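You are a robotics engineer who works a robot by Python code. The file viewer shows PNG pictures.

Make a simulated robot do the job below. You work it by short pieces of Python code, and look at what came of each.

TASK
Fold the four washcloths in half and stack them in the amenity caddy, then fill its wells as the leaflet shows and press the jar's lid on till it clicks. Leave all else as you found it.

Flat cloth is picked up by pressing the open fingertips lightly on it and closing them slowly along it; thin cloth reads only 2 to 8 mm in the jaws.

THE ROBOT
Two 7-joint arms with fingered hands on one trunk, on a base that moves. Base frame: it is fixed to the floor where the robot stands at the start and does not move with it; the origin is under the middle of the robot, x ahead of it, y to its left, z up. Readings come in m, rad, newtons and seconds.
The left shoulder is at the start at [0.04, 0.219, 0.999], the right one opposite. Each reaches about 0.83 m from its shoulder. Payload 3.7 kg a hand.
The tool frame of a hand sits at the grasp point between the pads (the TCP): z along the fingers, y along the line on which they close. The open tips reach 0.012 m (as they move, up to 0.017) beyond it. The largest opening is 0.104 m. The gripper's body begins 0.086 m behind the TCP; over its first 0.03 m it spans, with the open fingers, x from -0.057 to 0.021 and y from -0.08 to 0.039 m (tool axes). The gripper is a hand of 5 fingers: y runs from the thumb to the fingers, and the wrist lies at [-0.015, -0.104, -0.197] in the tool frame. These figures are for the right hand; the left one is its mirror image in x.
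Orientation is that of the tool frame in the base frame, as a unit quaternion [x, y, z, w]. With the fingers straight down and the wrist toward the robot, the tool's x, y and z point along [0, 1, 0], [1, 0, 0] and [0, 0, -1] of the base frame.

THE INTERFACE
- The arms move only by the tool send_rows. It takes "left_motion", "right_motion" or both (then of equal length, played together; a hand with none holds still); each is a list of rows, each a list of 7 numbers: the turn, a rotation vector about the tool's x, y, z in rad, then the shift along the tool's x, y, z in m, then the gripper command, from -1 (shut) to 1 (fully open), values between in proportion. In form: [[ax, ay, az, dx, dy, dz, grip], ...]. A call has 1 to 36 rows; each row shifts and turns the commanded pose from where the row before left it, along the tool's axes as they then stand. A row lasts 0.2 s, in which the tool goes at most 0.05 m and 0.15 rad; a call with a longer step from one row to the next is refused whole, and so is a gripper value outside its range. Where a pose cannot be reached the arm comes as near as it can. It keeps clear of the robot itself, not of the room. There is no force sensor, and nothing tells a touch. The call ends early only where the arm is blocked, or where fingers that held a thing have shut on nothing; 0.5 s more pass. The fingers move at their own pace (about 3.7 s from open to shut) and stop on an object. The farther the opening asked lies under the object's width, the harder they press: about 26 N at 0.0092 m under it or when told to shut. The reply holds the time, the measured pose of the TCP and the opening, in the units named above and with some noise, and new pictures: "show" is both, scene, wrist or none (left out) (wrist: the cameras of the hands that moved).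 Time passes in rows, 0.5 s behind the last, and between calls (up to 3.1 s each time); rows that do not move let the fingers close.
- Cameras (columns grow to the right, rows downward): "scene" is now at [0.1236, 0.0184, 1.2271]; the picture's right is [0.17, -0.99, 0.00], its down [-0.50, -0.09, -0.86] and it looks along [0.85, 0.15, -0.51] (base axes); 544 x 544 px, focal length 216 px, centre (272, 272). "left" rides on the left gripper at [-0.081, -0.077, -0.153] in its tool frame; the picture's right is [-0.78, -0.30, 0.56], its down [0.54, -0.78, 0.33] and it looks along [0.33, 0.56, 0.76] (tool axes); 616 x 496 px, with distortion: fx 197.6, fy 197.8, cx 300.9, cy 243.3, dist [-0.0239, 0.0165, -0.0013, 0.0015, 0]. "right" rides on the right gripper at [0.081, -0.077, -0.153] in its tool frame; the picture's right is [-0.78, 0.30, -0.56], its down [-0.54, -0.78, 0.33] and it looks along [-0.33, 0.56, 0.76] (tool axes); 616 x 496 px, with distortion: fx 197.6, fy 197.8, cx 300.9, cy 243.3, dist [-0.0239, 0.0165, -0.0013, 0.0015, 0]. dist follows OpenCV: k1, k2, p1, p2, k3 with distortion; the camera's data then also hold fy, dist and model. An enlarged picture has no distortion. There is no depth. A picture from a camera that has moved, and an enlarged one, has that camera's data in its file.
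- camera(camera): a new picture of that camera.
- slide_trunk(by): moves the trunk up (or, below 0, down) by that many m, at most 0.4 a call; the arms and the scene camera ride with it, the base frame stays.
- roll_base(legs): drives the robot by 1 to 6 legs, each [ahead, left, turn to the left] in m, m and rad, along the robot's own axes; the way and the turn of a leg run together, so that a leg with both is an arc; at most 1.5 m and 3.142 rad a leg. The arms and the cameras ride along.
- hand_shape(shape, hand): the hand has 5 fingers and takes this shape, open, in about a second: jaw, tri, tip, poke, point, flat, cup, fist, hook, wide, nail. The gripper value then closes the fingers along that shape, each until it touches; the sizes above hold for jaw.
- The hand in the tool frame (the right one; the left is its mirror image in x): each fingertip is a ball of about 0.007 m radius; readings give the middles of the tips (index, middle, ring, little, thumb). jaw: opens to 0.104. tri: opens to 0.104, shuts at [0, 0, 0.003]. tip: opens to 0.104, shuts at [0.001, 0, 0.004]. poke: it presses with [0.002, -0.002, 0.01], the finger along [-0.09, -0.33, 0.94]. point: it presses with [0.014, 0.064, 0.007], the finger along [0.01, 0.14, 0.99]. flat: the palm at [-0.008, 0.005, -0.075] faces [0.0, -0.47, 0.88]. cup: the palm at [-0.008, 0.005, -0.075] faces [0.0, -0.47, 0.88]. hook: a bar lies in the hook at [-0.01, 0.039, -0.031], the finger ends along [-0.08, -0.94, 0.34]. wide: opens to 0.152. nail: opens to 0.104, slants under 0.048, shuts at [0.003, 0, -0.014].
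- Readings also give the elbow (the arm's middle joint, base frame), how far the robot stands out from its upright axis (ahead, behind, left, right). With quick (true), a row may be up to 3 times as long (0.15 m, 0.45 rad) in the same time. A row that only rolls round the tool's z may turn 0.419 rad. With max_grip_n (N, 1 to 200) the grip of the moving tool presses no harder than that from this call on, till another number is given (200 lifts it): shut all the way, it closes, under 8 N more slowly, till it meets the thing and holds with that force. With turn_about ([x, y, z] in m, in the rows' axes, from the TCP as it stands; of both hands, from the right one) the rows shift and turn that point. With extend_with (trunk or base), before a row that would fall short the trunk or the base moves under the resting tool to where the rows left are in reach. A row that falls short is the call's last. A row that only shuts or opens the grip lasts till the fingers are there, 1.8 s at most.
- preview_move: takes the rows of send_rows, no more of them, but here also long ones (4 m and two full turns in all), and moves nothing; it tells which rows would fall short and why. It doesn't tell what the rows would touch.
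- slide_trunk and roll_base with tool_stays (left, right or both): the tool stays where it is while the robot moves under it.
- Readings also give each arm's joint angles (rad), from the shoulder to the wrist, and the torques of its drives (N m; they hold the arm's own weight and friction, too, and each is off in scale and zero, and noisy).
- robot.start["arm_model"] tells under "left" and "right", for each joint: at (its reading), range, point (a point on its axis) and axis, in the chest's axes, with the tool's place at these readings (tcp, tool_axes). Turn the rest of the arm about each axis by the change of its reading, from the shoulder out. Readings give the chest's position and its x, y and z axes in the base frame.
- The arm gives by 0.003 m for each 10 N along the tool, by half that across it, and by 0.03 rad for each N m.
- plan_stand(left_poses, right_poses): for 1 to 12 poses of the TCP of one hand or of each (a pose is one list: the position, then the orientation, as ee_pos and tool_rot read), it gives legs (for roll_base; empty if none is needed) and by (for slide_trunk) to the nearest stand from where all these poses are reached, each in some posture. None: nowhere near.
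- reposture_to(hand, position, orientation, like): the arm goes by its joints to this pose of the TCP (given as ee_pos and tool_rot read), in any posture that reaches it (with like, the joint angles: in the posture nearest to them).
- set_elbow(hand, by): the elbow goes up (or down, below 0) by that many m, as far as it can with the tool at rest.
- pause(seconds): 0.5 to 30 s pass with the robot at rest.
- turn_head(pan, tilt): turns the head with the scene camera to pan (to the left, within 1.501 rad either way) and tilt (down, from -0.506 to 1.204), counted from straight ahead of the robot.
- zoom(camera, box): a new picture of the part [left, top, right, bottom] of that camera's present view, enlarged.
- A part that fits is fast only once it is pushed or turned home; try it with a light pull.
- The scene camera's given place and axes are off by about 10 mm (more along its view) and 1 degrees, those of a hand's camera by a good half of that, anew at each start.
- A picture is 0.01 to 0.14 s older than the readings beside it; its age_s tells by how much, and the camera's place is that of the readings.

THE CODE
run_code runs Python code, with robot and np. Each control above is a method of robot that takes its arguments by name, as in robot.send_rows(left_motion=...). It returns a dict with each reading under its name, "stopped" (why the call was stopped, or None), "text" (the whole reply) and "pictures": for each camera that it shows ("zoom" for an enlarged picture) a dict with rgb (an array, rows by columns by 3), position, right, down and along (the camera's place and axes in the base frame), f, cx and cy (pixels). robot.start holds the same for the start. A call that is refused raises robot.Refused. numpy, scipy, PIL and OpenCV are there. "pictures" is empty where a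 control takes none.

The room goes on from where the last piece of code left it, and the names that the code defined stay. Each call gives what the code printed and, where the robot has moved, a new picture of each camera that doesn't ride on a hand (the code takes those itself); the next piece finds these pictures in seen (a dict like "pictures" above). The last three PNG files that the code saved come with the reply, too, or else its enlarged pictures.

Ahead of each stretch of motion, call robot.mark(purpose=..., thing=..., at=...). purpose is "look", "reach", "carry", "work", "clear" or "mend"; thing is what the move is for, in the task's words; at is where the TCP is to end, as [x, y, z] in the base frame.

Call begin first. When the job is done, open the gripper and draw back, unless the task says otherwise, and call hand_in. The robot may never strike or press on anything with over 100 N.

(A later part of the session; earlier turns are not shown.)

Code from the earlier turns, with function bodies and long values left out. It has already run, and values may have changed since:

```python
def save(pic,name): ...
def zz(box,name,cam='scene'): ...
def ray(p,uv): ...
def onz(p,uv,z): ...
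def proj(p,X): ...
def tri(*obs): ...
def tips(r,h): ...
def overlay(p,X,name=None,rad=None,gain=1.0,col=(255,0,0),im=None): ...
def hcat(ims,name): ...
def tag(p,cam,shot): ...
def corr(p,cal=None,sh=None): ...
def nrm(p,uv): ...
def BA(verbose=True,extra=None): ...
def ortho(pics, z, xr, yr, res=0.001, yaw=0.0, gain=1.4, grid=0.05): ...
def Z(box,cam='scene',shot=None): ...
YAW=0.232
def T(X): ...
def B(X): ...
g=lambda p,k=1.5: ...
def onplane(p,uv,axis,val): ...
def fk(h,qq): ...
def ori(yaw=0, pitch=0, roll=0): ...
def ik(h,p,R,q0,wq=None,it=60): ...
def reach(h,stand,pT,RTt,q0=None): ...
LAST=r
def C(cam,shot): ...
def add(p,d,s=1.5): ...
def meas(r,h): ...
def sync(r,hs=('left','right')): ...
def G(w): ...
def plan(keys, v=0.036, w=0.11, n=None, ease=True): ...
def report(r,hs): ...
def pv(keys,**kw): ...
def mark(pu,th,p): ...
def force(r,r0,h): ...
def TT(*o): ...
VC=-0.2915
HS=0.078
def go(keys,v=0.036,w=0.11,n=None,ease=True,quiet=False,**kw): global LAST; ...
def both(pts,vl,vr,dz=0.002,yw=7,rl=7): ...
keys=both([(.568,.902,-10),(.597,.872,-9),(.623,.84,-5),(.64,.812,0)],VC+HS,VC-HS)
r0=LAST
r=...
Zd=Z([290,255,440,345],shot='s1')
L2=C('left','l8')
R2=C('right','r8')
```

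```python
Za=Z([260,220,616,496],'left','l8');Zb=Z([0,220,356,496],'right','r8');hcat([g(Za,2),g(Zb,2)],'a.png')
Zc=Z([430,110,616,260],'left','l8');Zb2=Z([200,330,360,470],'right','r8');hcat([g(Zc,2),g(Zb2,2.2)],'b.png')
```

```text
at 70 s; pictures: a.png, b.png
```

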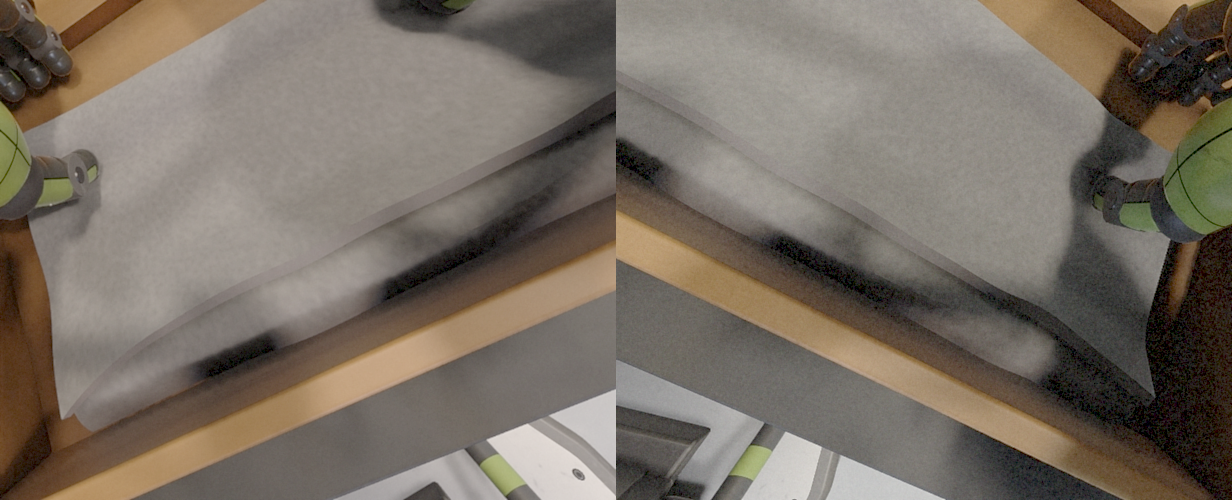

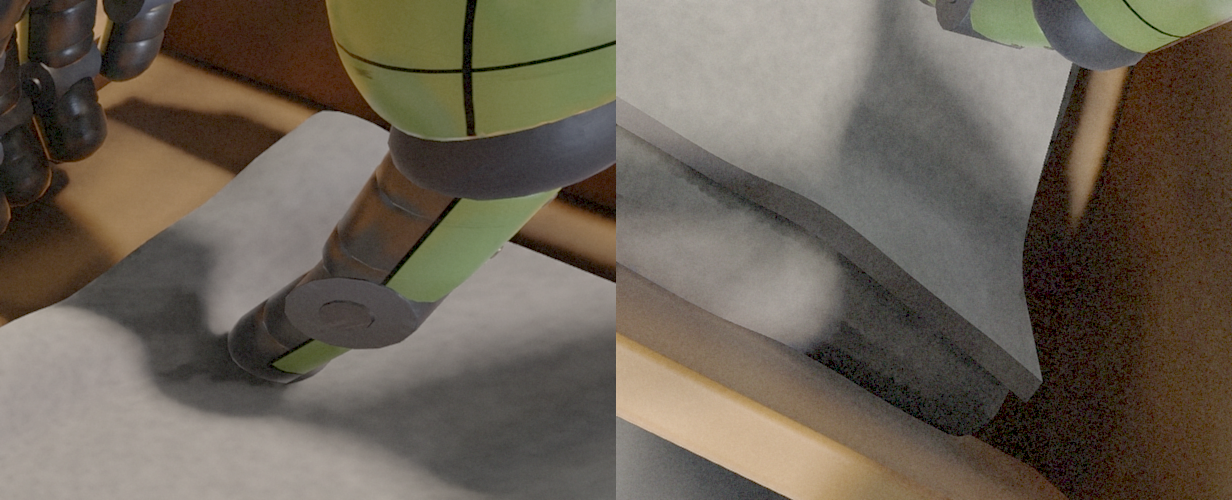

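```python
for z in (0.80,0.805,0.81,0.815): print(z,'Rcorner',T(onz(corr(Zb2),(424,380),z)),T(onz(corr(Zd),(495,360),z)),'Lcorner',T(onz(corr(Za),(63,417),z)))
print('fold R',TT((Zc,(325,112)),(Zd,(457,241))))
for z in (0.795,0.80,0.805):
    print(z,[T(onz(corr(Zd),uv,z))[:2] for uv in [(54,196),(200,213),(300,228),(350,241)]])
    print(z,[T(onz(corr(L2),uv,z))[:2] for uv in [(280,277),(370,235),(440,203)]])
# edge height: compare the two hand views
for z in (0.80,0.81,0.82):
    a=np.array([T(onz(corr(Za),uv,z))[:2] for uv in [(200,300),(300,258),(400,200),(500,148),(600,98)]]);b=np.array([T(onz(corr(Zb),uv,z))[:2] for uv in [(10,72),(100,128),(200,180),(300,245),(400,292)]]);c=np.array([T(onz(corr(Zd),uv,z))[:2] for uv in [(150,329),(250,334),(350,342),(420,351)]])
    print(z,a.tolist(),b.tolist(),c.tolist(),sep='\n')
```

```text
0.8 Rcorner [ 0.5306 -0.4287  0.8   ] [ 0.5454 -0.4181  0.8   ] Lcorner [ 0.523  -0.1633  0.8   ]
0.805 Rcorner [ 0.5309 -0.4252  0.805 ] [ 0.5425 -0.4146  0.805 ] Lcorner [ 0.5234 -0.1666  0.805 ]
0.81 Rcorner [ 0.5312 -0.4218  0.81  ] [ 0.5395 -0.4111  0.81  ] Lcorner [ 0.5238 -0.1698  0.81  ]
0.815 Rcorner [ 0.5314 -0.4184  0.815 ] [ 0.5366 -0.4076  0.815 ] Lcorner [ 0.5241 -0.173   0.815 ]
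fold R (array([ 0.6148, -0.4131,  0.8136]), [0.0004, 0.0004])
0.795 [array([ 0.6415, -0.1786]), array([ 0.6366, -0.2717]), array([ 0.6307, -0.3327]), array([ 0.6234, -0.3614])]
0.795 [array([ 0.6507, -0.1953]), array([ 0.632 , -0.2952]), array([ 0.6198, -0.3561])]
0.8 [array([ 0.6374, -0.1781]), array([ 0.6326, -0.27  ]), array([ 0.6267, -0.3303]), array([ 0.6196, -0.3587])]
0.8 [array([ 0.6472, -0.1975]), array([ 0.6291, -0.2944]), array([ 0.6173, -0.3535])]
0.805 [array([ 0.6333, -0.1777]), array([ 0.6285, -0.2684]), array([ 0.6227, -0.3279]), array([ 0.6157, -0.3559])]
0.805 [array([ 0.6438, -0.1997]), array([ 0.6262, -0.2936]), array([ 0.6148, -0.3509])]
0.8
[[0.5348978518144724, -0.23174033827333315], [0.5323917188723691, -0.27024233308527523], [0.5337788946697426, -0.30788236530850144], [0.5337356627062831, -0.3409220444927173], [0.5332805031093574, -0.3705059907140017]]
[[0.5395336344058465, -0.21300531377243528], [0.5381532776467224, -0.2428544094070406], [0.5389145523230662, -0.2764709630987652], [0.5364992295609592, -0.31674023156529607], [0.5385686846853364, -0.357538060673024]]
[[0.5456410944887663, -0.23302024468281404], [0.5481298489285086, -0.288407833844455], [0.5486708406654724, -0.34262625083618553], [0.5468992093436043, -0.37937645826345084]]
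0.81
[[0.5349168835791042, -0.23404112989134368], [0.5325643828268324, -0.27018285654812696], [0.5338665212936431, -0.3055154610692415], [0.5338259395571949, -0.3365297256479008], [0.5333986823769462, -0.36430010229932047]]
[[0.5395386897306674, -0.21943422757639675], [0.5382432524666672, -0.24744700798709915], [0.5389576935539854, -0.27899547257907575], [0.5366909613559943, -0.3167873771868909], [0.5386331036801245, -0.35507532540543524]]
[[0.539725630076115, -0.2307181349132617], [0.5421513687540872, -0.2847032992040967], [0.542678662471724, -0.3375488949989517], [0.5409518892103942, -0.3733685798004196]]
0.82
[[0.5349359153437359, -0.2363419215093542], [0.5327370467812956, -0.27012338001097863], [0.5339541479175437, -0.3031485568299816], [0.5339162164081068, -0.3321374068030844], [0.533516861644535, -0.35809421388463925]]
[[0.5395437450554884, -0.22586314138035807], [0.5383332272866121, -0.2520396065671577], [0.5390008347849045, -0.28151998205938633], [0.5368826931510293, -0.3168345228084857], [0.5386975226749128, -0.3526125901378465]]
[[0.5338101656634636, -0.22841602514370937], [0.5361728885796659, -0.2809987645637384], [0.5366864842779757, -0.3324715391617179], [0.5350045690771842, -0.36736070133738846]]
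at 70 s; pictures: none, as the robot has not moved
```

```python
mark('mend','grey washcloth',(.636,VC,.805))
r=go({'left':[((.636,VC+HS,.8035),None,G(.03)),(None,None,None)],'right':[((.636,VC-HS,.8045),None,G(.03)),(None,None,None)]},n=[5,1])
def lookcad(z=0.797,sh='x'):
    global L2,R2,Zd
    Zd=Z([290,255,440,345],shot='s1');L2=C('left','l'+sh);R2=C('right','r'+sh);hcat([g(L2),g(R2)],'b.png');g(Zd,1.8).save('c.png')
    hcat([ortho([L2],z,(0.5,0.70),(-0.45,-0.13),res=0.0005,yaw=YAW,grid=0.02),ortho([R2],z,(0.5,0.70),(-0.45,-0.13),res=0.0005,yaw=YAW,grid=0.02)],'o.png')
lookcad()
```

```text
left p [ 0.6355 -0.2132  0.8057] err [-0.5  0.3  2.2] rot [ 0.2 -0.3  0. ] w 0.03 elb [0.53 0.13 1.03] q [1.66, 0.18, -1.67, 1.94, 0.93, -1.36, 1.68]
right p [ 0.6343 -0.3688  0.8066] err [-1.7  0.7  2.1] rot [0.1 0.1 0.3] w 0.029 elb [ 0.38 -0.67  0.99] q [1.49, 1.38, -1.49, 2.38, 1.03, -1.13, 1.12]
t 71.9 stopped None chest z 0.9988
at 72 s; pictures: scene, b.png, c.png, o.png
```

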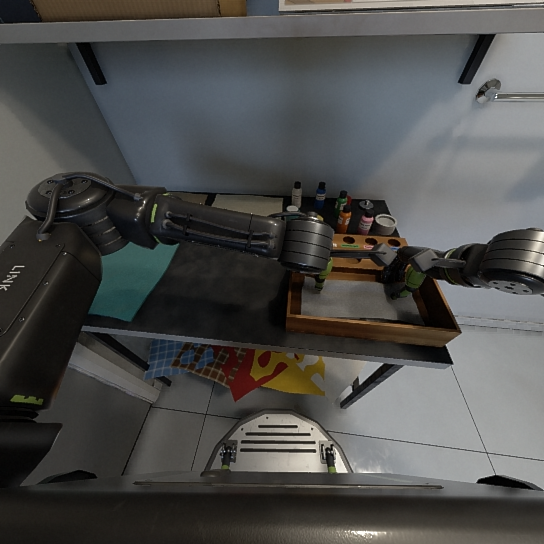

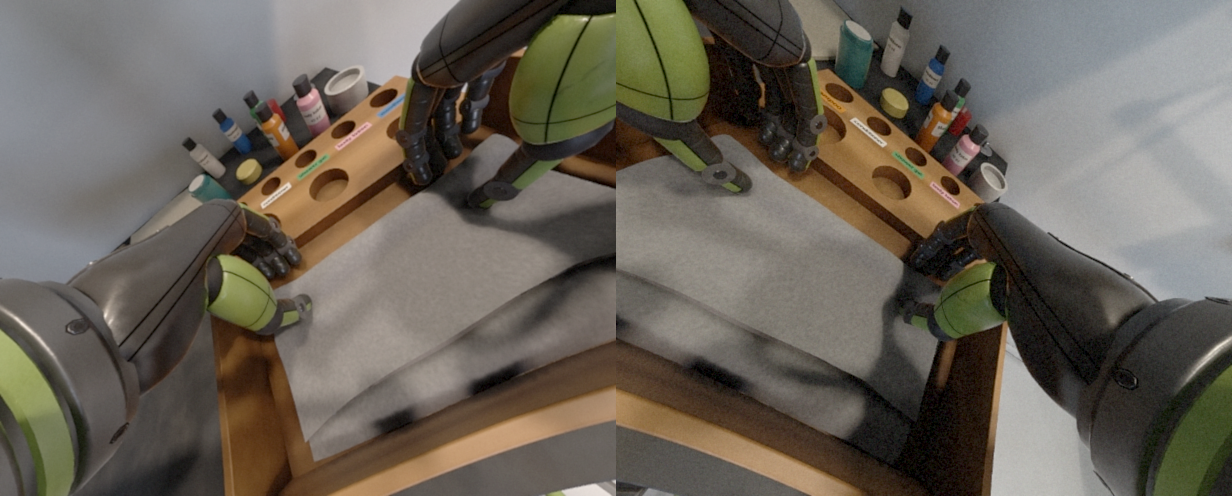

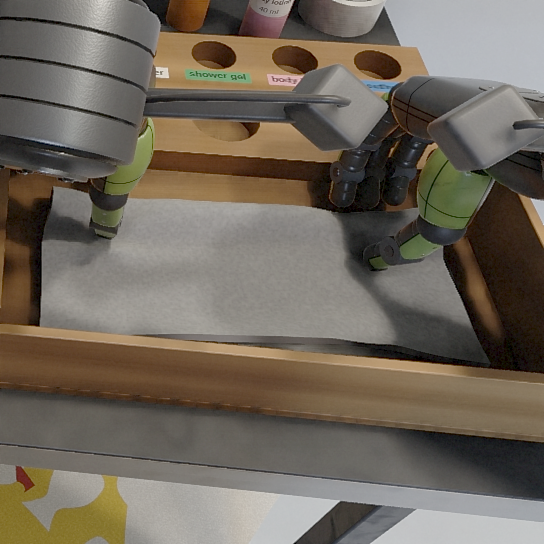

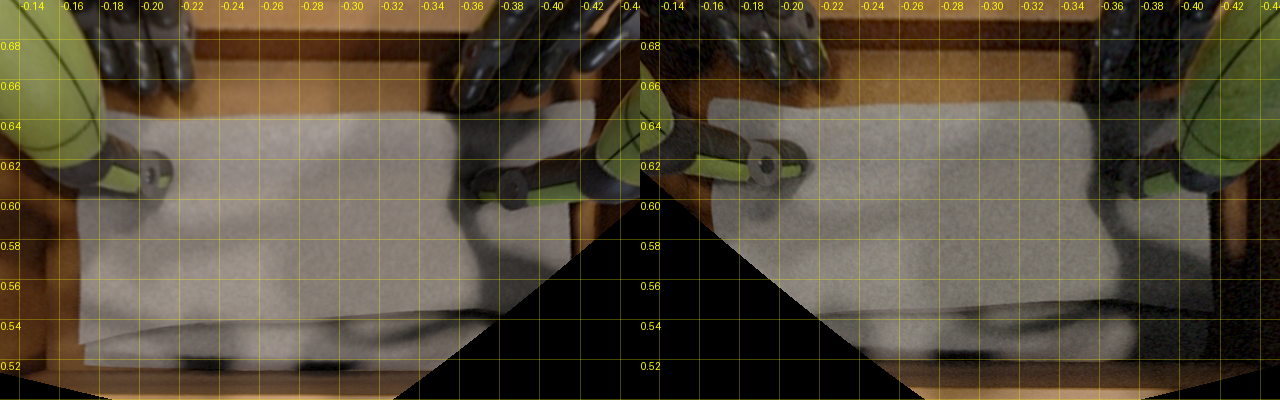

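```python
r=go({'right':[((.636,VC-HS,.8115),None,None),((.604,VC-HS,.8105),None,None)]},n=[1,5])
lookcad()
```

```text
right p [ 0.6034 -0.3692  0.8115] err [-0.6  0.3  1. ] rot [ 0.  -0.1  0.2] w 0.0294 elb [ 0.36 -0.68  1.  ] q [1.48, 1.45, -1.47, 2.48, 1.03, -1.16, 1.16]
t 74.3 stopped None chest z 0.9989
at 74 s; pictures: scene, b.png, c.png, o.png
```

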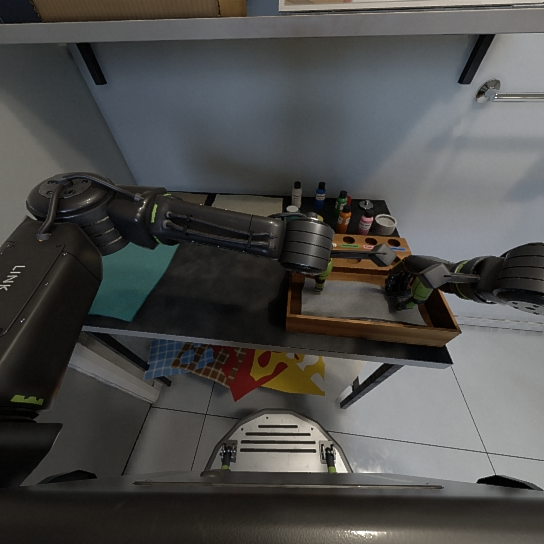

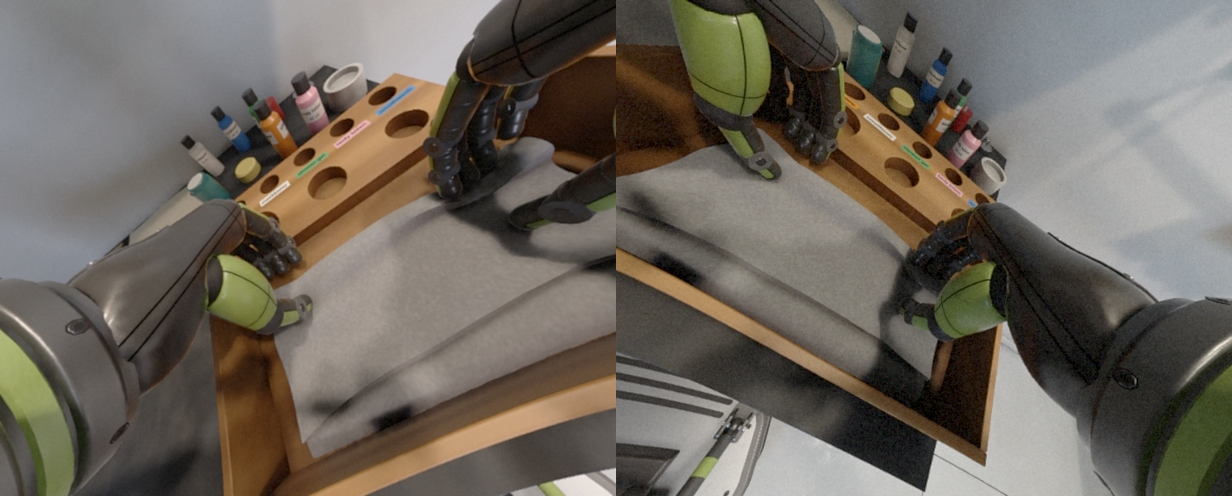

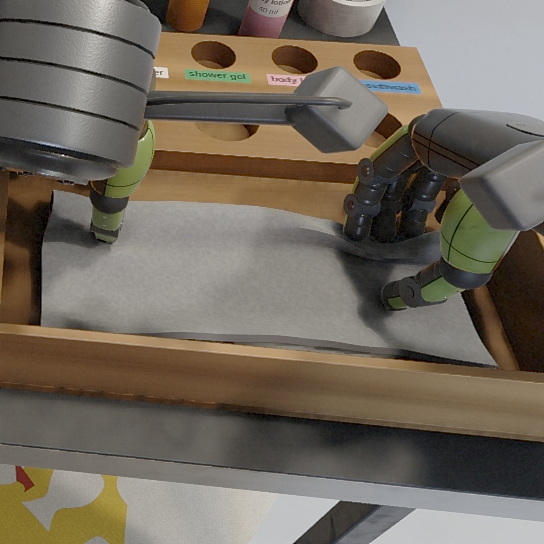

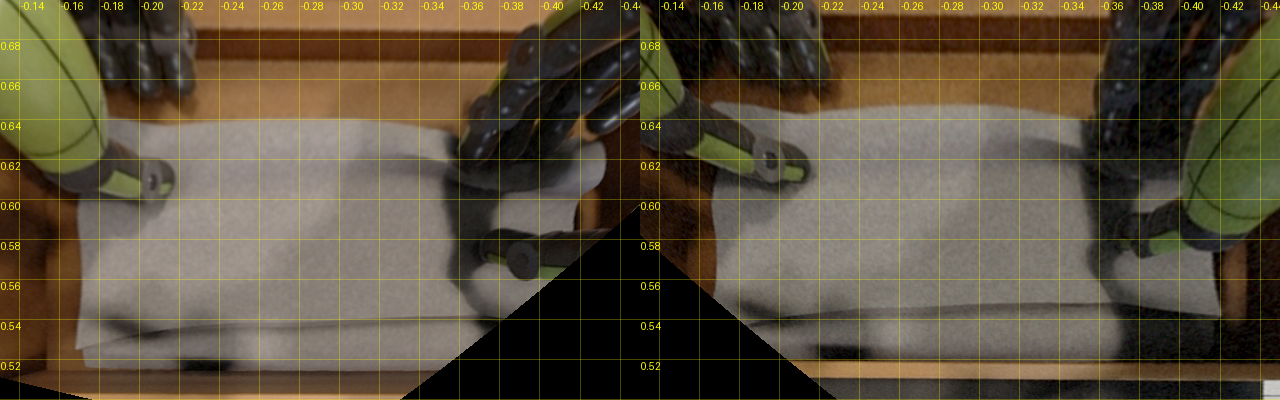

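```python
HS=0.076
mark('clear','grey washcloth',(.66,-.2,.90))
OL,OR_=ori(-7,1.5,-7),ori(7,1.5,7)
r=go({'left':[((.636,VC+.078,.82),None,None),((.64,VC+.08,.885),OL,G(.04)),((.69,-.10,.905),OL,G(.052))],
      'right':[((.632,VC-.078,.818),None,None),((.64,VC-.076,.885),OR_,G(.04)),((.69,-.255,.905),OR_,G(.052))]},v=[.012,.03,.036])
L2=C('left','l9');R2=C('right','r9');hcat([g(L2),g(R2)],'b.png')
Zd=Z([280,240,470,360],shot='s1');g(Zd,1.8).save('c.png')
ortho([L2,R2],0.797,(0.5,0.70),(-0.45,-0.13),res=0.0005,yaw=YAW,grid=0.02).save('o.png')
```

```text
left p [ 0.6905 -0.0991  0.9045] err [ 0.5  0.9 -0.5] rot [0.3 0.1 0.1] w 0.0512 elb [0.49 0.23 1.06] q [1.79, 0.51, -1.51, 1.89, 1.22, -1.32, 1.26]
right p [ 0.6894 -0.2549  0.9049] err [-0.6  0.1 -0.1] rot [0.1 0.1 0.4] w 0.0502 elb [ 0.5  -0.58  1.03] q [1.71, 0.88, -1.38, 2.1, 1.21, -1.44, 1.24]
t 77.5 stopped None chest z 0.9994
at 78 s; pictures: scene, b.png, c.png, o.png
```

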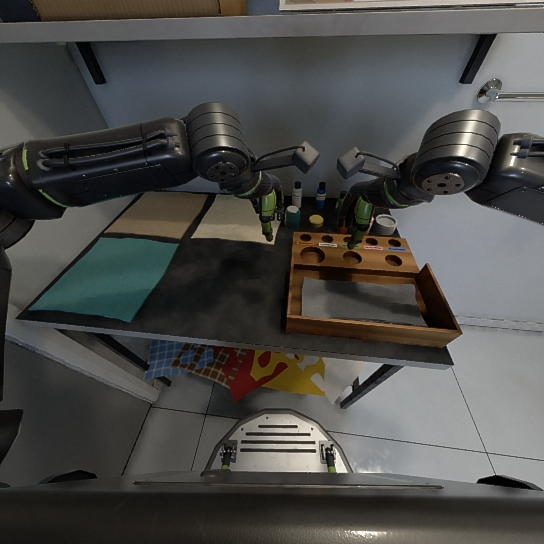

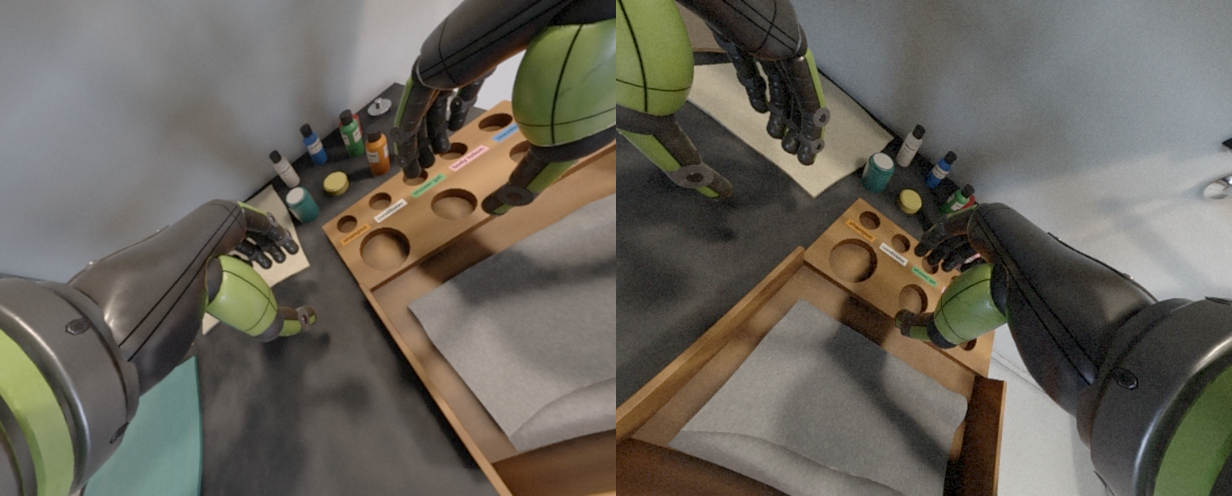

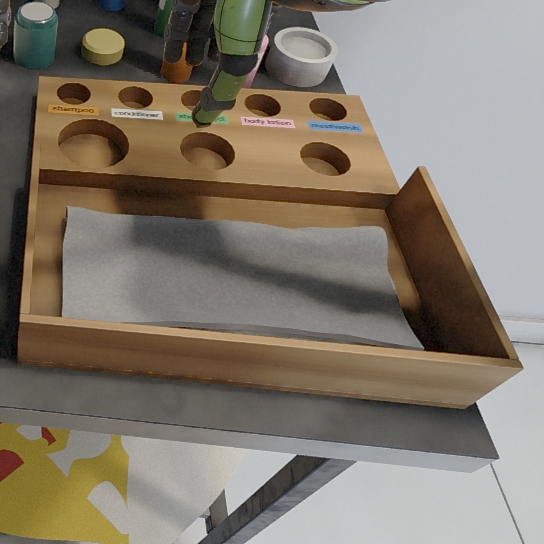

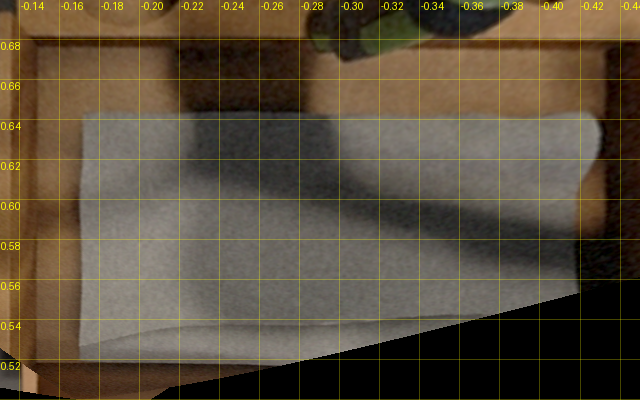

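```python
Zb=Z([250,340,410,496],'right','r9');Ze=Z([385,265,445,325],shot='s1');hcat([g(Zb,2),g(Ze,2)],'a.png')
keysC={'left':[((.76,.07,.895),None,None),((.875,.102,.85),None,None),((.8915,.102,.80),None,None)],'right':[((.76,-.083,.895),None,None),((.872,-.05,.853),None,None),((.888,-.05,.803),None,None)]}
pv(keysC,v=[.036,.03,.018])
```

```text
14 rows: every row is in reach
left fingertips at the last pose, as now bent (base frame): [[0.877, 0.303, 0.797], [0.875, 0.319, 0.795], [0.874, 0.337, 0.796], [0.873, 0.353, 0.808], [0.809, 0.302, 0.796]]
right fingertips at the last pose, as now bent (base frame): [[0.904, 0.173, 0.801], [0.909, 0.157, 0.799], [0.915, 0.142, 0.801], [0.923, 0.126, 0.811], [0.843, 0.144, 0.8]]
at 78 s; pictures: scene, a.png
```

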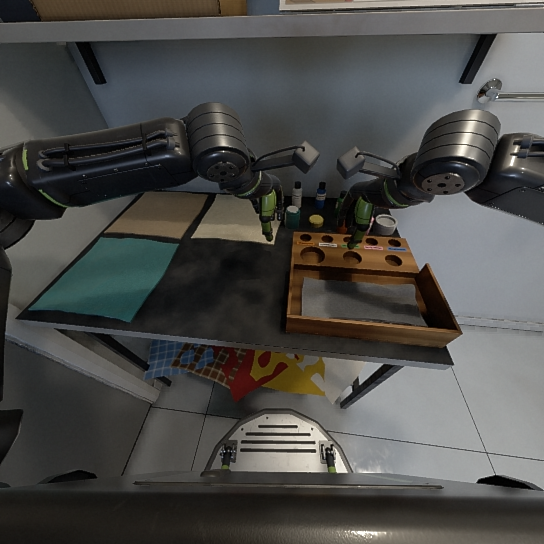

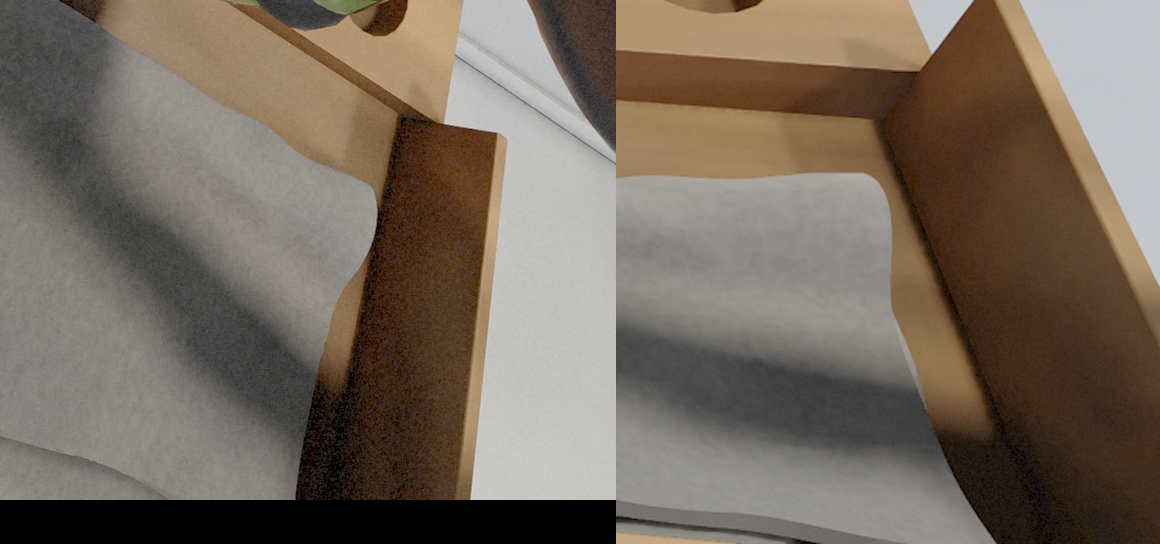

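```python
mark('reach','cream washcloth',(.89,.026,.794))
r0=go(keysC,v=[.036,.03,.018])
r=go({'left':[((.8915,.102,.7912),None,None)],'right':[((.888,-.05,.794),None,None)]},n=[2])
print(force(r,r0,'left'),force(r,r0,'right'))
def lookp(sh):
    global L2,R2
    L2=C('left','l'+sh);R2=C('right','r'+sh);hcat([g(L2),g(R2)],'b.png')
    Za=Z([380,90,570,245],'left','l'+sh);Zb=Z([50,90,240,245],'right','r'+sh);hcat([g(Za,1.9),g(Zb,1.9)],'a.png')
lookp('10')
```

```text
left p [0.8907 0.1032 0.7997] err [-0.8  1.2 -0.3] rot [-0.1  0.2  0.4] w 0.0515 elb [0.5  0.22 0.99] q [1.52, 0.48, -1.47, 0.89, 1.46, -0.92, 0.23]
right p [ 0.8875 -0.0498  0.8035] err [-0.5  0.2  0.5] rot [ 0.1 -0.   0.2] w 0.0505 elb [ 0.58 -0.32  0.99] q [1.53, -0.01, -1.48, 0.78, 1.06, -1.05, 0.91]
t 81.5 stopped None chest z 0.9988
left p [0.8909 0.1032 0.7919] err [-0.6  1.2  0.7] rot [-0.1  0.2  0.2] w 0.0518 elb [0.5  0.22 0.98] q [1.5, 0.48, -1.46, 0.88, 1.46, -0.91, 0.22]
right p [ 0.8878 -0.05    0.7982] err [-0.2  0.   4.2] rot [-0.  -0.3  0.2] w 0.0508 elb [ 0.58 -0.32  0.99] q [1.52, -0.01, -1.49, 0.78, 1.04, -1.04, 0.91]
t 82.4 stopped None chest z 0.999
[-1.3  1.9  2.4] [-1.7 -1.6  6.9]
at 82 s; pictures: scene, b.png, a.png
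```

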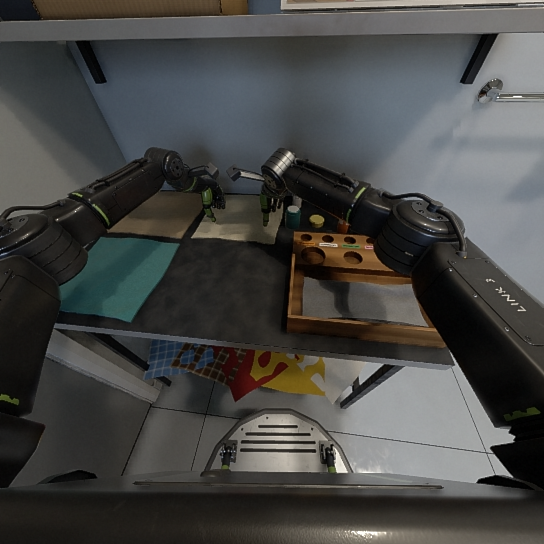

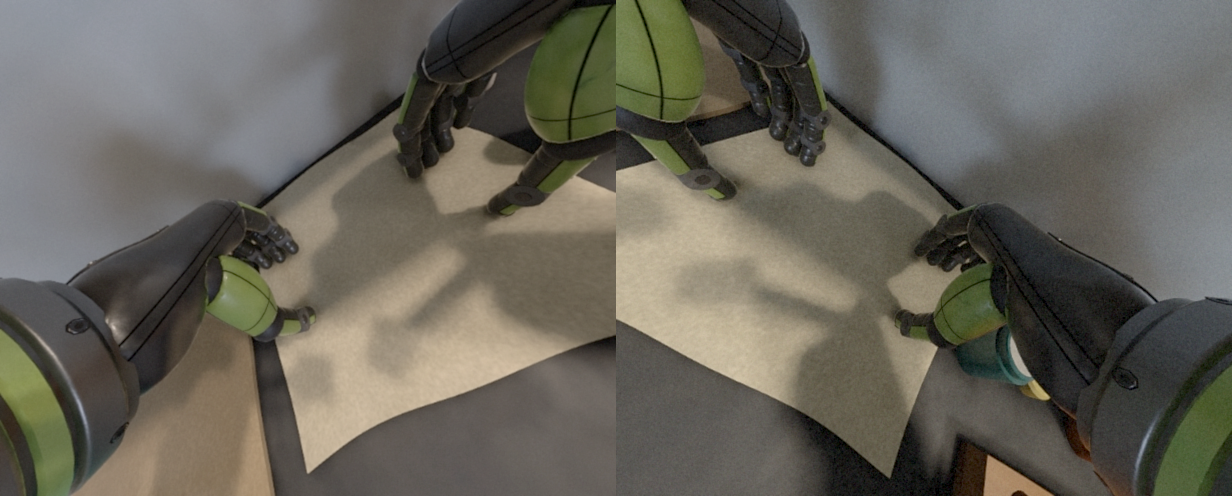

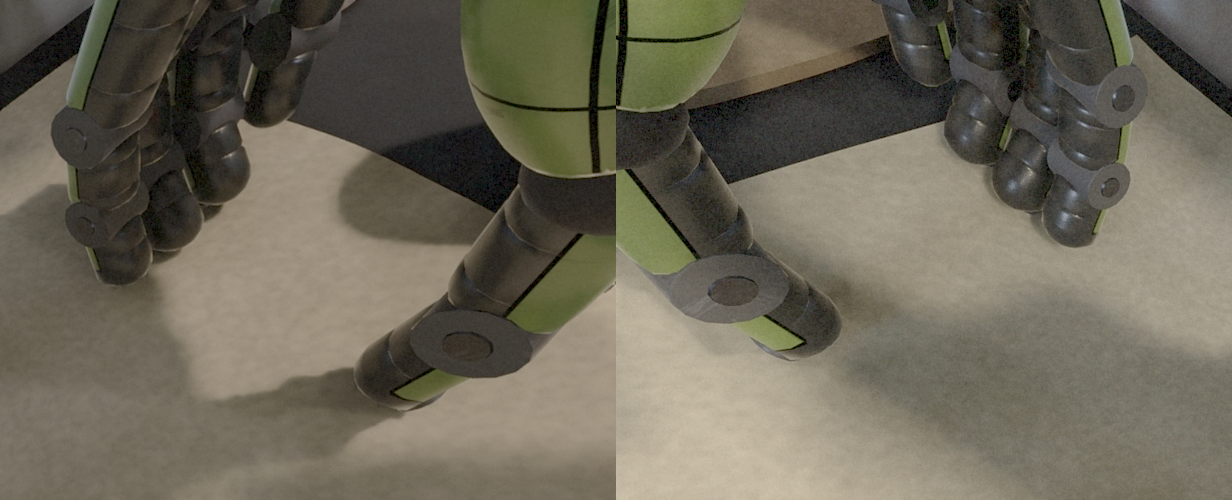

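```python
print(T(onz(corr(L2),(308,473),0.7877)),T(onz(corr(R2),(276,478),0.7877)))
mark('work','fold the cream washcloth',(.89,.026,.792))
r=go({'left':[((.8915,.102,.7887),None,None)],'right':[((.888,-.05,.7948),None,None)]},n=[1],max_grip_n=10)
print(force(r,r0,'left'),force(r,r0,'right'))
r=go({'left':[(None,None,G(.014))],'right':[(None,None,G(.014))]},n=[9],max_grip_n=10)
print(r['left_fingertips'],r['right_fingertips'])
lookp('11')
```

```text
[0.7698 0.1493 0.7877] [ 0.7681 -0.0943  0.7877]
left p [0.891  0.1034 0.7913] err [-0.5  1.4  2.6] rot [-0.1  0.1  0.2] w 0.0521 elb [0.5  0.22 0.98] q [1.5, 0.48, -1.46, 0.88, 1.46, -0.91, 0.22]
right p [ 0.8879 -0.05    0.7983] err [-0.1  0.   3.5] rot [-0.1 -0.2  0.3] w 0.0508 elb [ 0.58 -0.32  0.99] q [1.52, -0.01, -1.48, 0.77, 1.04, -1.04, 0.91]
t 82.7 stopped None chest z 0.999
[-1.5  1.8  5.9] [-2.  -1.5  6. ]
left p [0.8922 0.1023 0.791 ] err [0.7 0.3 2.3] rot [-0.  -0.1  0.1] w 0.0172 elb [0.5  0.22 0.98] q [1.5, 0.48, -1.46, 0.88, 1.45, -0.9, 0.22]
right p [ 0.8885 -0.0503  0.7976] err [ 0.5 -0.3  2.8] rot [-0.1 -0.3  0.3] w 0.0211 elb [ 0.58 -0.32  0.99] q [1.52, -0.01, -1.49, 0.78, 1.04, -1.04, 0.91]
t 86.0 stopped None chest z 0.9989
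[[-0.0055, 0.0097, 0.0029], [0.0112, 0.0173, 0.003], [0.0268, 0.0154, 0.0009], [0.0427, 0.0144, -0.012], [-0.0014, -0.0056, 0.0002]] [[0.0064, 0.0127, 0.0019], [-0.0109, 0.0188, 0.0031], [-0.0269, 0.0163, 0.0009], [-0.0434, 0.0164, -0.0125], [0.0013, -0.0059, -0.0002]]
at 86 s; pictures: scene, b.png, a.png
```

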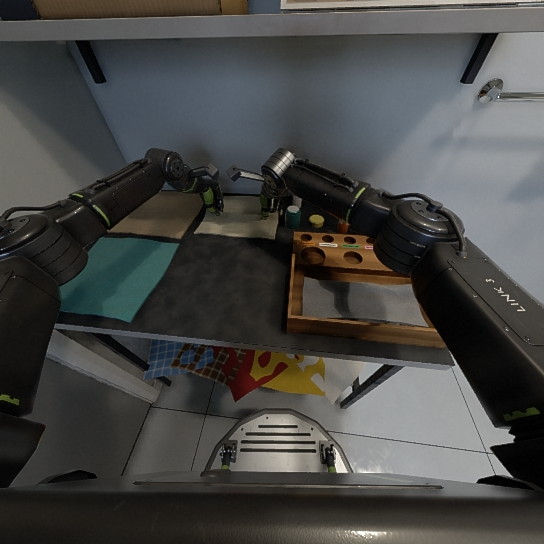

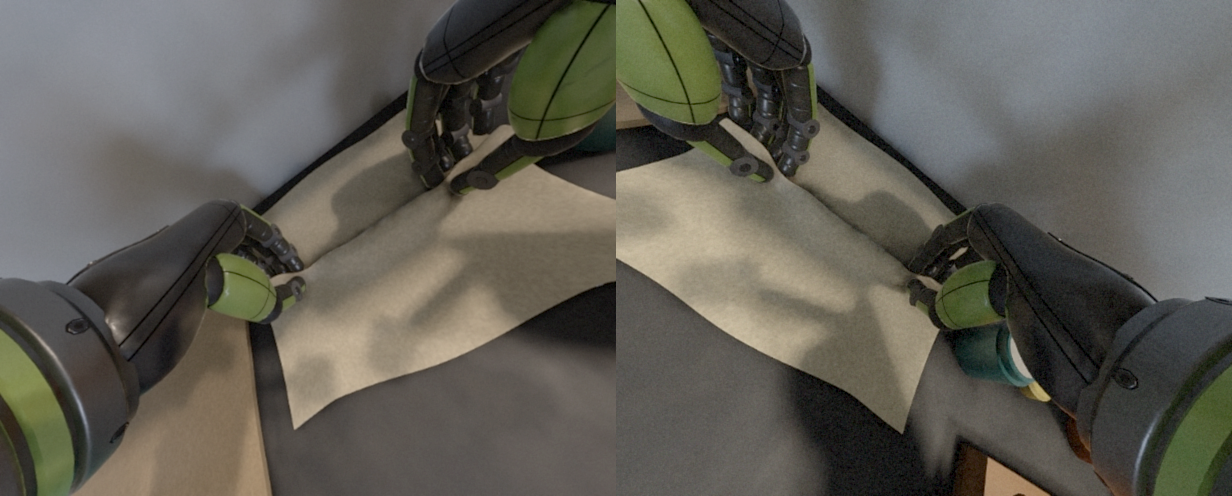

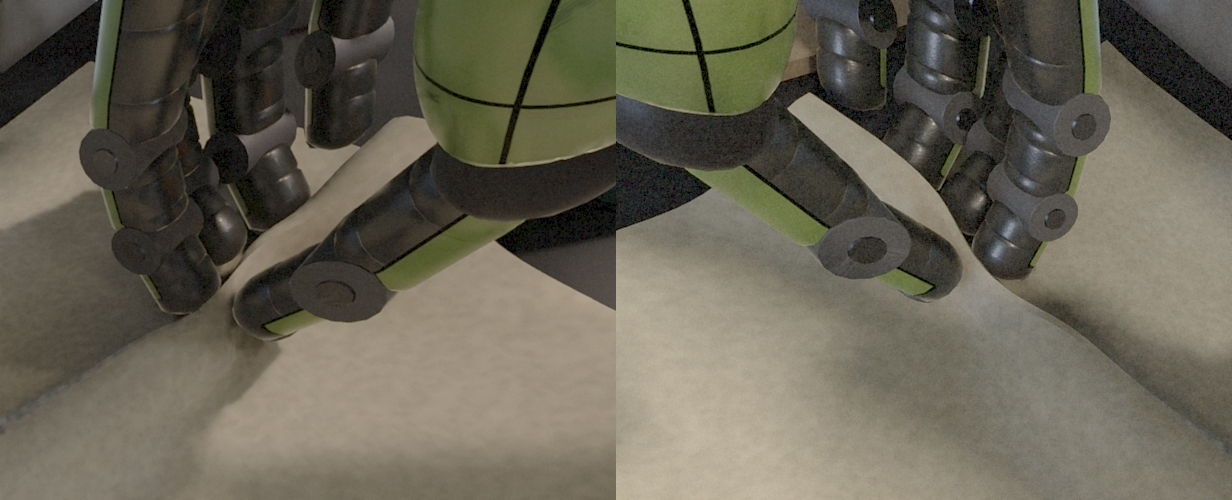

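```python
print(T(onz(corr(L2),(295,430),0.7877)),T(onz(corr(R2),(287,434),0.7877)))
r=go({'left':[((.8915,.102,.790),None,-1),(None,None,-1)],'right':[((.888,-.05,.7962),None,-1),(None,None,-1)]},n=[1,5],max_grip_n=8)
print(r['left_fingertips'],r['right_fingertips'])
lookp('11')
```

```text
[0.7925 0.1483 0.7877] [ 0.7895 -0.0921  0.7877]
left p [0.8918 0.1025 0.7913] err [0.3 0.5 1.3] rot [-0.1  0.   0.1] w 0.0142 elb [0.5  0.22 0.98] q [1.5, 0.48, -1.46, 0.88, 1.45, -0.91, 0.22]
right p [ 0.8877 -0.0498  0.7977] err [-0.3  0.2  1.5] rot [-0.  -0.1  0.3] w 0.0165 elb [ 0.58 -0.32  0.99] q [1.52, -0.01, -1.48, 0.78, 1.04, -1.04, 0.91]
t 87.3 stopped None chest z 0.9989
[[-0.0055, 0.0097, 0.0029], [0.0102, 0.0128, 0.0024], [0.0284, 0.0117, 0.0003], [0.0422, 0.0108, -0.0117], [-0.0021, -0.006, -0.0006]] [[0.0061, 0.0118, 0.0032], [-0.0109, 0.0188, 0.0031], [-0.0265, 0.0137, -0.0004], [-0.0423, 0.0152, -0.0125], [0.0008, -0.0053, 0.0005]]
at 87 s; pictures: scene, b.png, a.png
```

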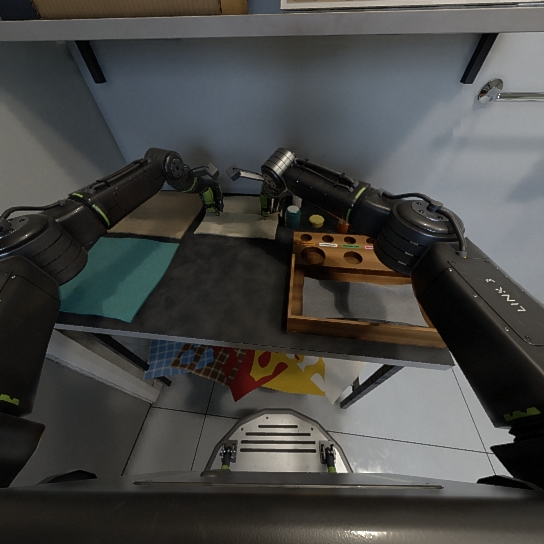

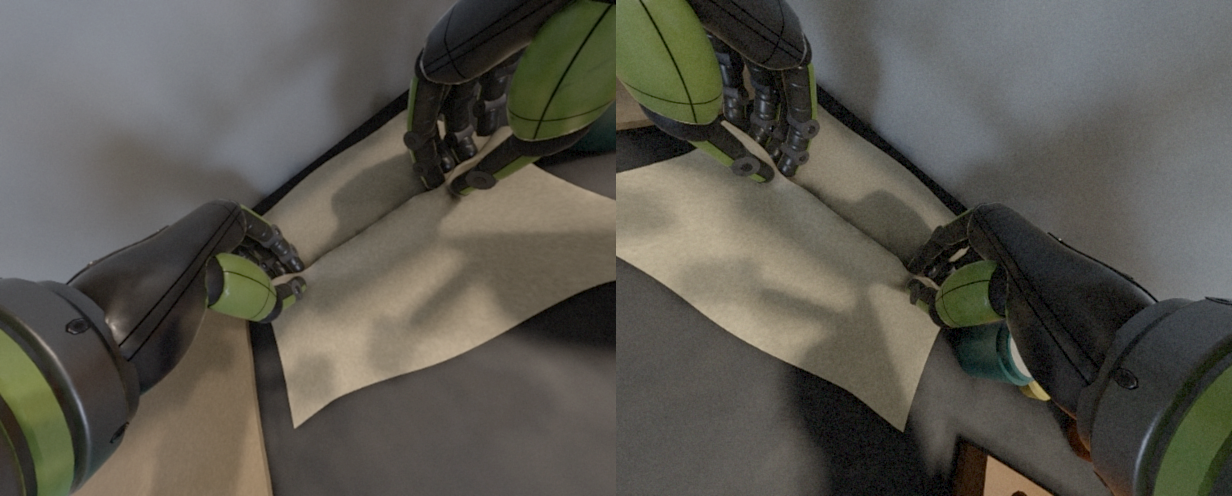

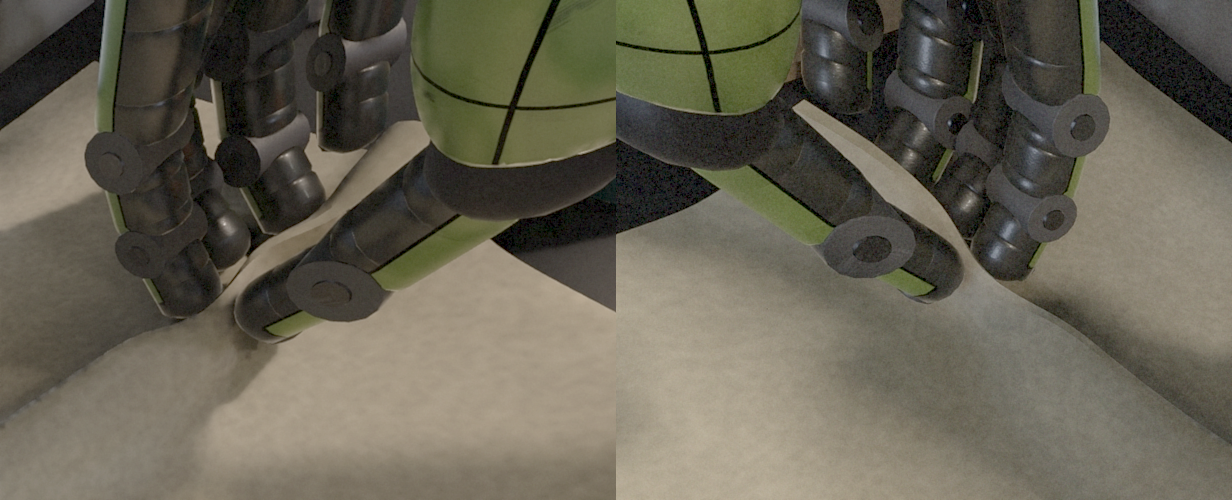

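```python
r=go({'left':[((.8905,.102,.822),None,None)],'right':[((.888,-.05,.828),None,None)]},v=.008)
print(r['left_fingertips'],r['right_fingertips'])
lookp('11')
```

```text
left p [0.8907 0.1036 0.8218] err [ 0.2  1.6 -0.2] rot [-0.1  0.2  0.4] w 0.0139 elb [0.5  0.22 1.  ] q [1.55, 0.48, -1.44, 0.89, 1.46, -0.97, 0.23]
right p [ 0.8876 -0.0494  0.8289] err [-0.4  0.6  0.9] rot [-0.1 -0.   0.4] w 0.0125 elb [ 0.58 -0.32  1.  ] q [1.58, -0.01, -1.48, 0.77, 1.1, -1.08, 0.89]
t 88.9 stopped None chest z 0.9989
[[-0.0055, 0.0097, 0.0029], [0.0106, 0.0133, 0.0017], [0.0274, 0.0084, 0.001], [0.0422, 0.0108, -0.0117], [-0.0006, -0.0056, 0.0]] [[0.0057, 0.011, 0.0028], [-0.0104, 0.0163, 0.0025], [-0.027, 0.0114, -0.0003], [-0.0428, 0.0124, -0.0123], [0.0008, -0.0053, 0.0005]]
at 89 s; pictures: scene, b.png, a.png
```

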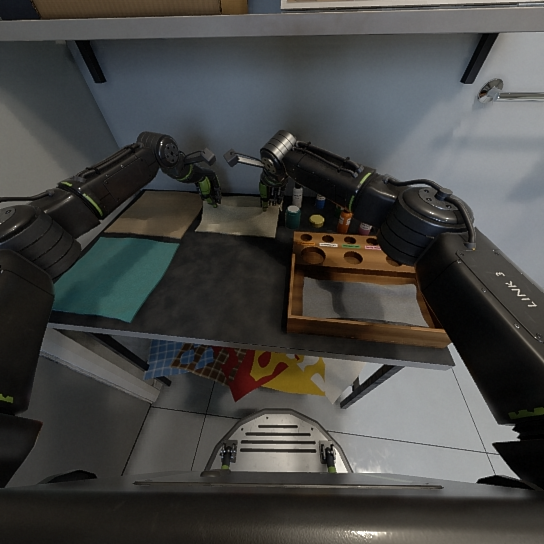

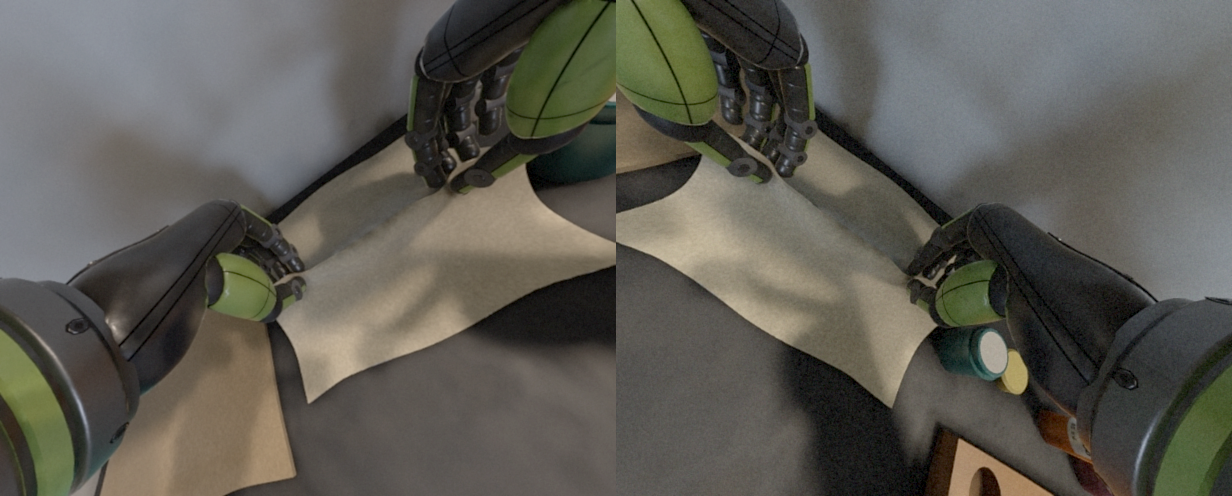

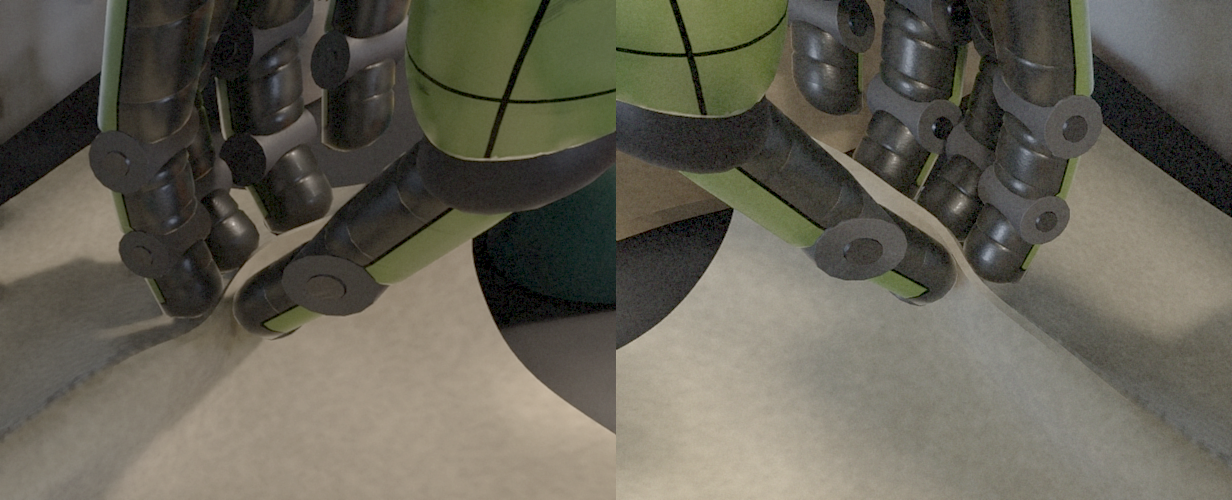

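```python
def K2(pts,yw=7,rl=7,hs=None,dz=0.004):
    hs=HS if hs is None else hs
    return {'left':[((u,v+hs,z),None if p is None else ori(-yw,p,-rl),gp) for u,v,z,p,gp in pts],'right':[((u,v-hs,z+dz),None if p is None else ori(yw,p,rl),gp) for u,v,z,p,gp in pts]}
keys=K2([(.875,.026,.885,None,None),(.79,.026,.925,0,None),(.66,.0,.985,-2,None),(.59,-.15,.995,-4,None),(.585,VC,.985,-5,None)])
pv(keys,v=[.016,.025,.032,.034,.03])
mark('carry','cream washcloth',(.585,VC,.985))
r=go(keys,v=[.016,.025,.032,.034,.03])
def lookh(sh):
    global L2,R2,Zc
    L2=C('left','l'+sh);R2=C('right','r'+sh);hcat([g(L2),g(R2)],'b.png')
    Zc=Z([280,190,510,400],shot='s1');g(Zc,1.7).save('c.png')
lookh('12')
```

```text
24 rows: every row is in reach
left fingertips at the last pose, as now bent (base frame): [[0.631, -0.08, 0.981], [0.631, -0.063, 0.98], [0.625, -0.047, 0.979], [0.627, -0.03, 0.99], [0.614, -0.077, 0.985]]
right fingertips at the last pose, as now bent (base frame): [[0.661, -0.213, 0.986], [0.671, -0.227, 0.984], [0.672, -0.244, 0.985], [0.681, -0.26, 0.995], [0.647, -0.224, 0.989]]
left p [ 0.5861 -0.2163  0.985 ] err [ 1.1 -0.8  0. ] rot [0.1 0.2 0.3] w 0.0139 elb [0.49 0.13 1.15] q [2.07, 0.17, -1.44, 1.81, 1.56, -1.49, 1.53]
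right p [ 0.5843 -0.368   0.9898] err [-0.7 -0.5  0.8] rot [ 0.1 -0.2 -0.2] w 0.0102 elb [ 0.42 -0.65  1.04] q [1.81, 1.22, -1.04, 2.23, 1.68, -1.73, 1.05]
t 94.8 stopped None chest z 0.9998
at 95 s; pictures: scene, b.png, c.png
```

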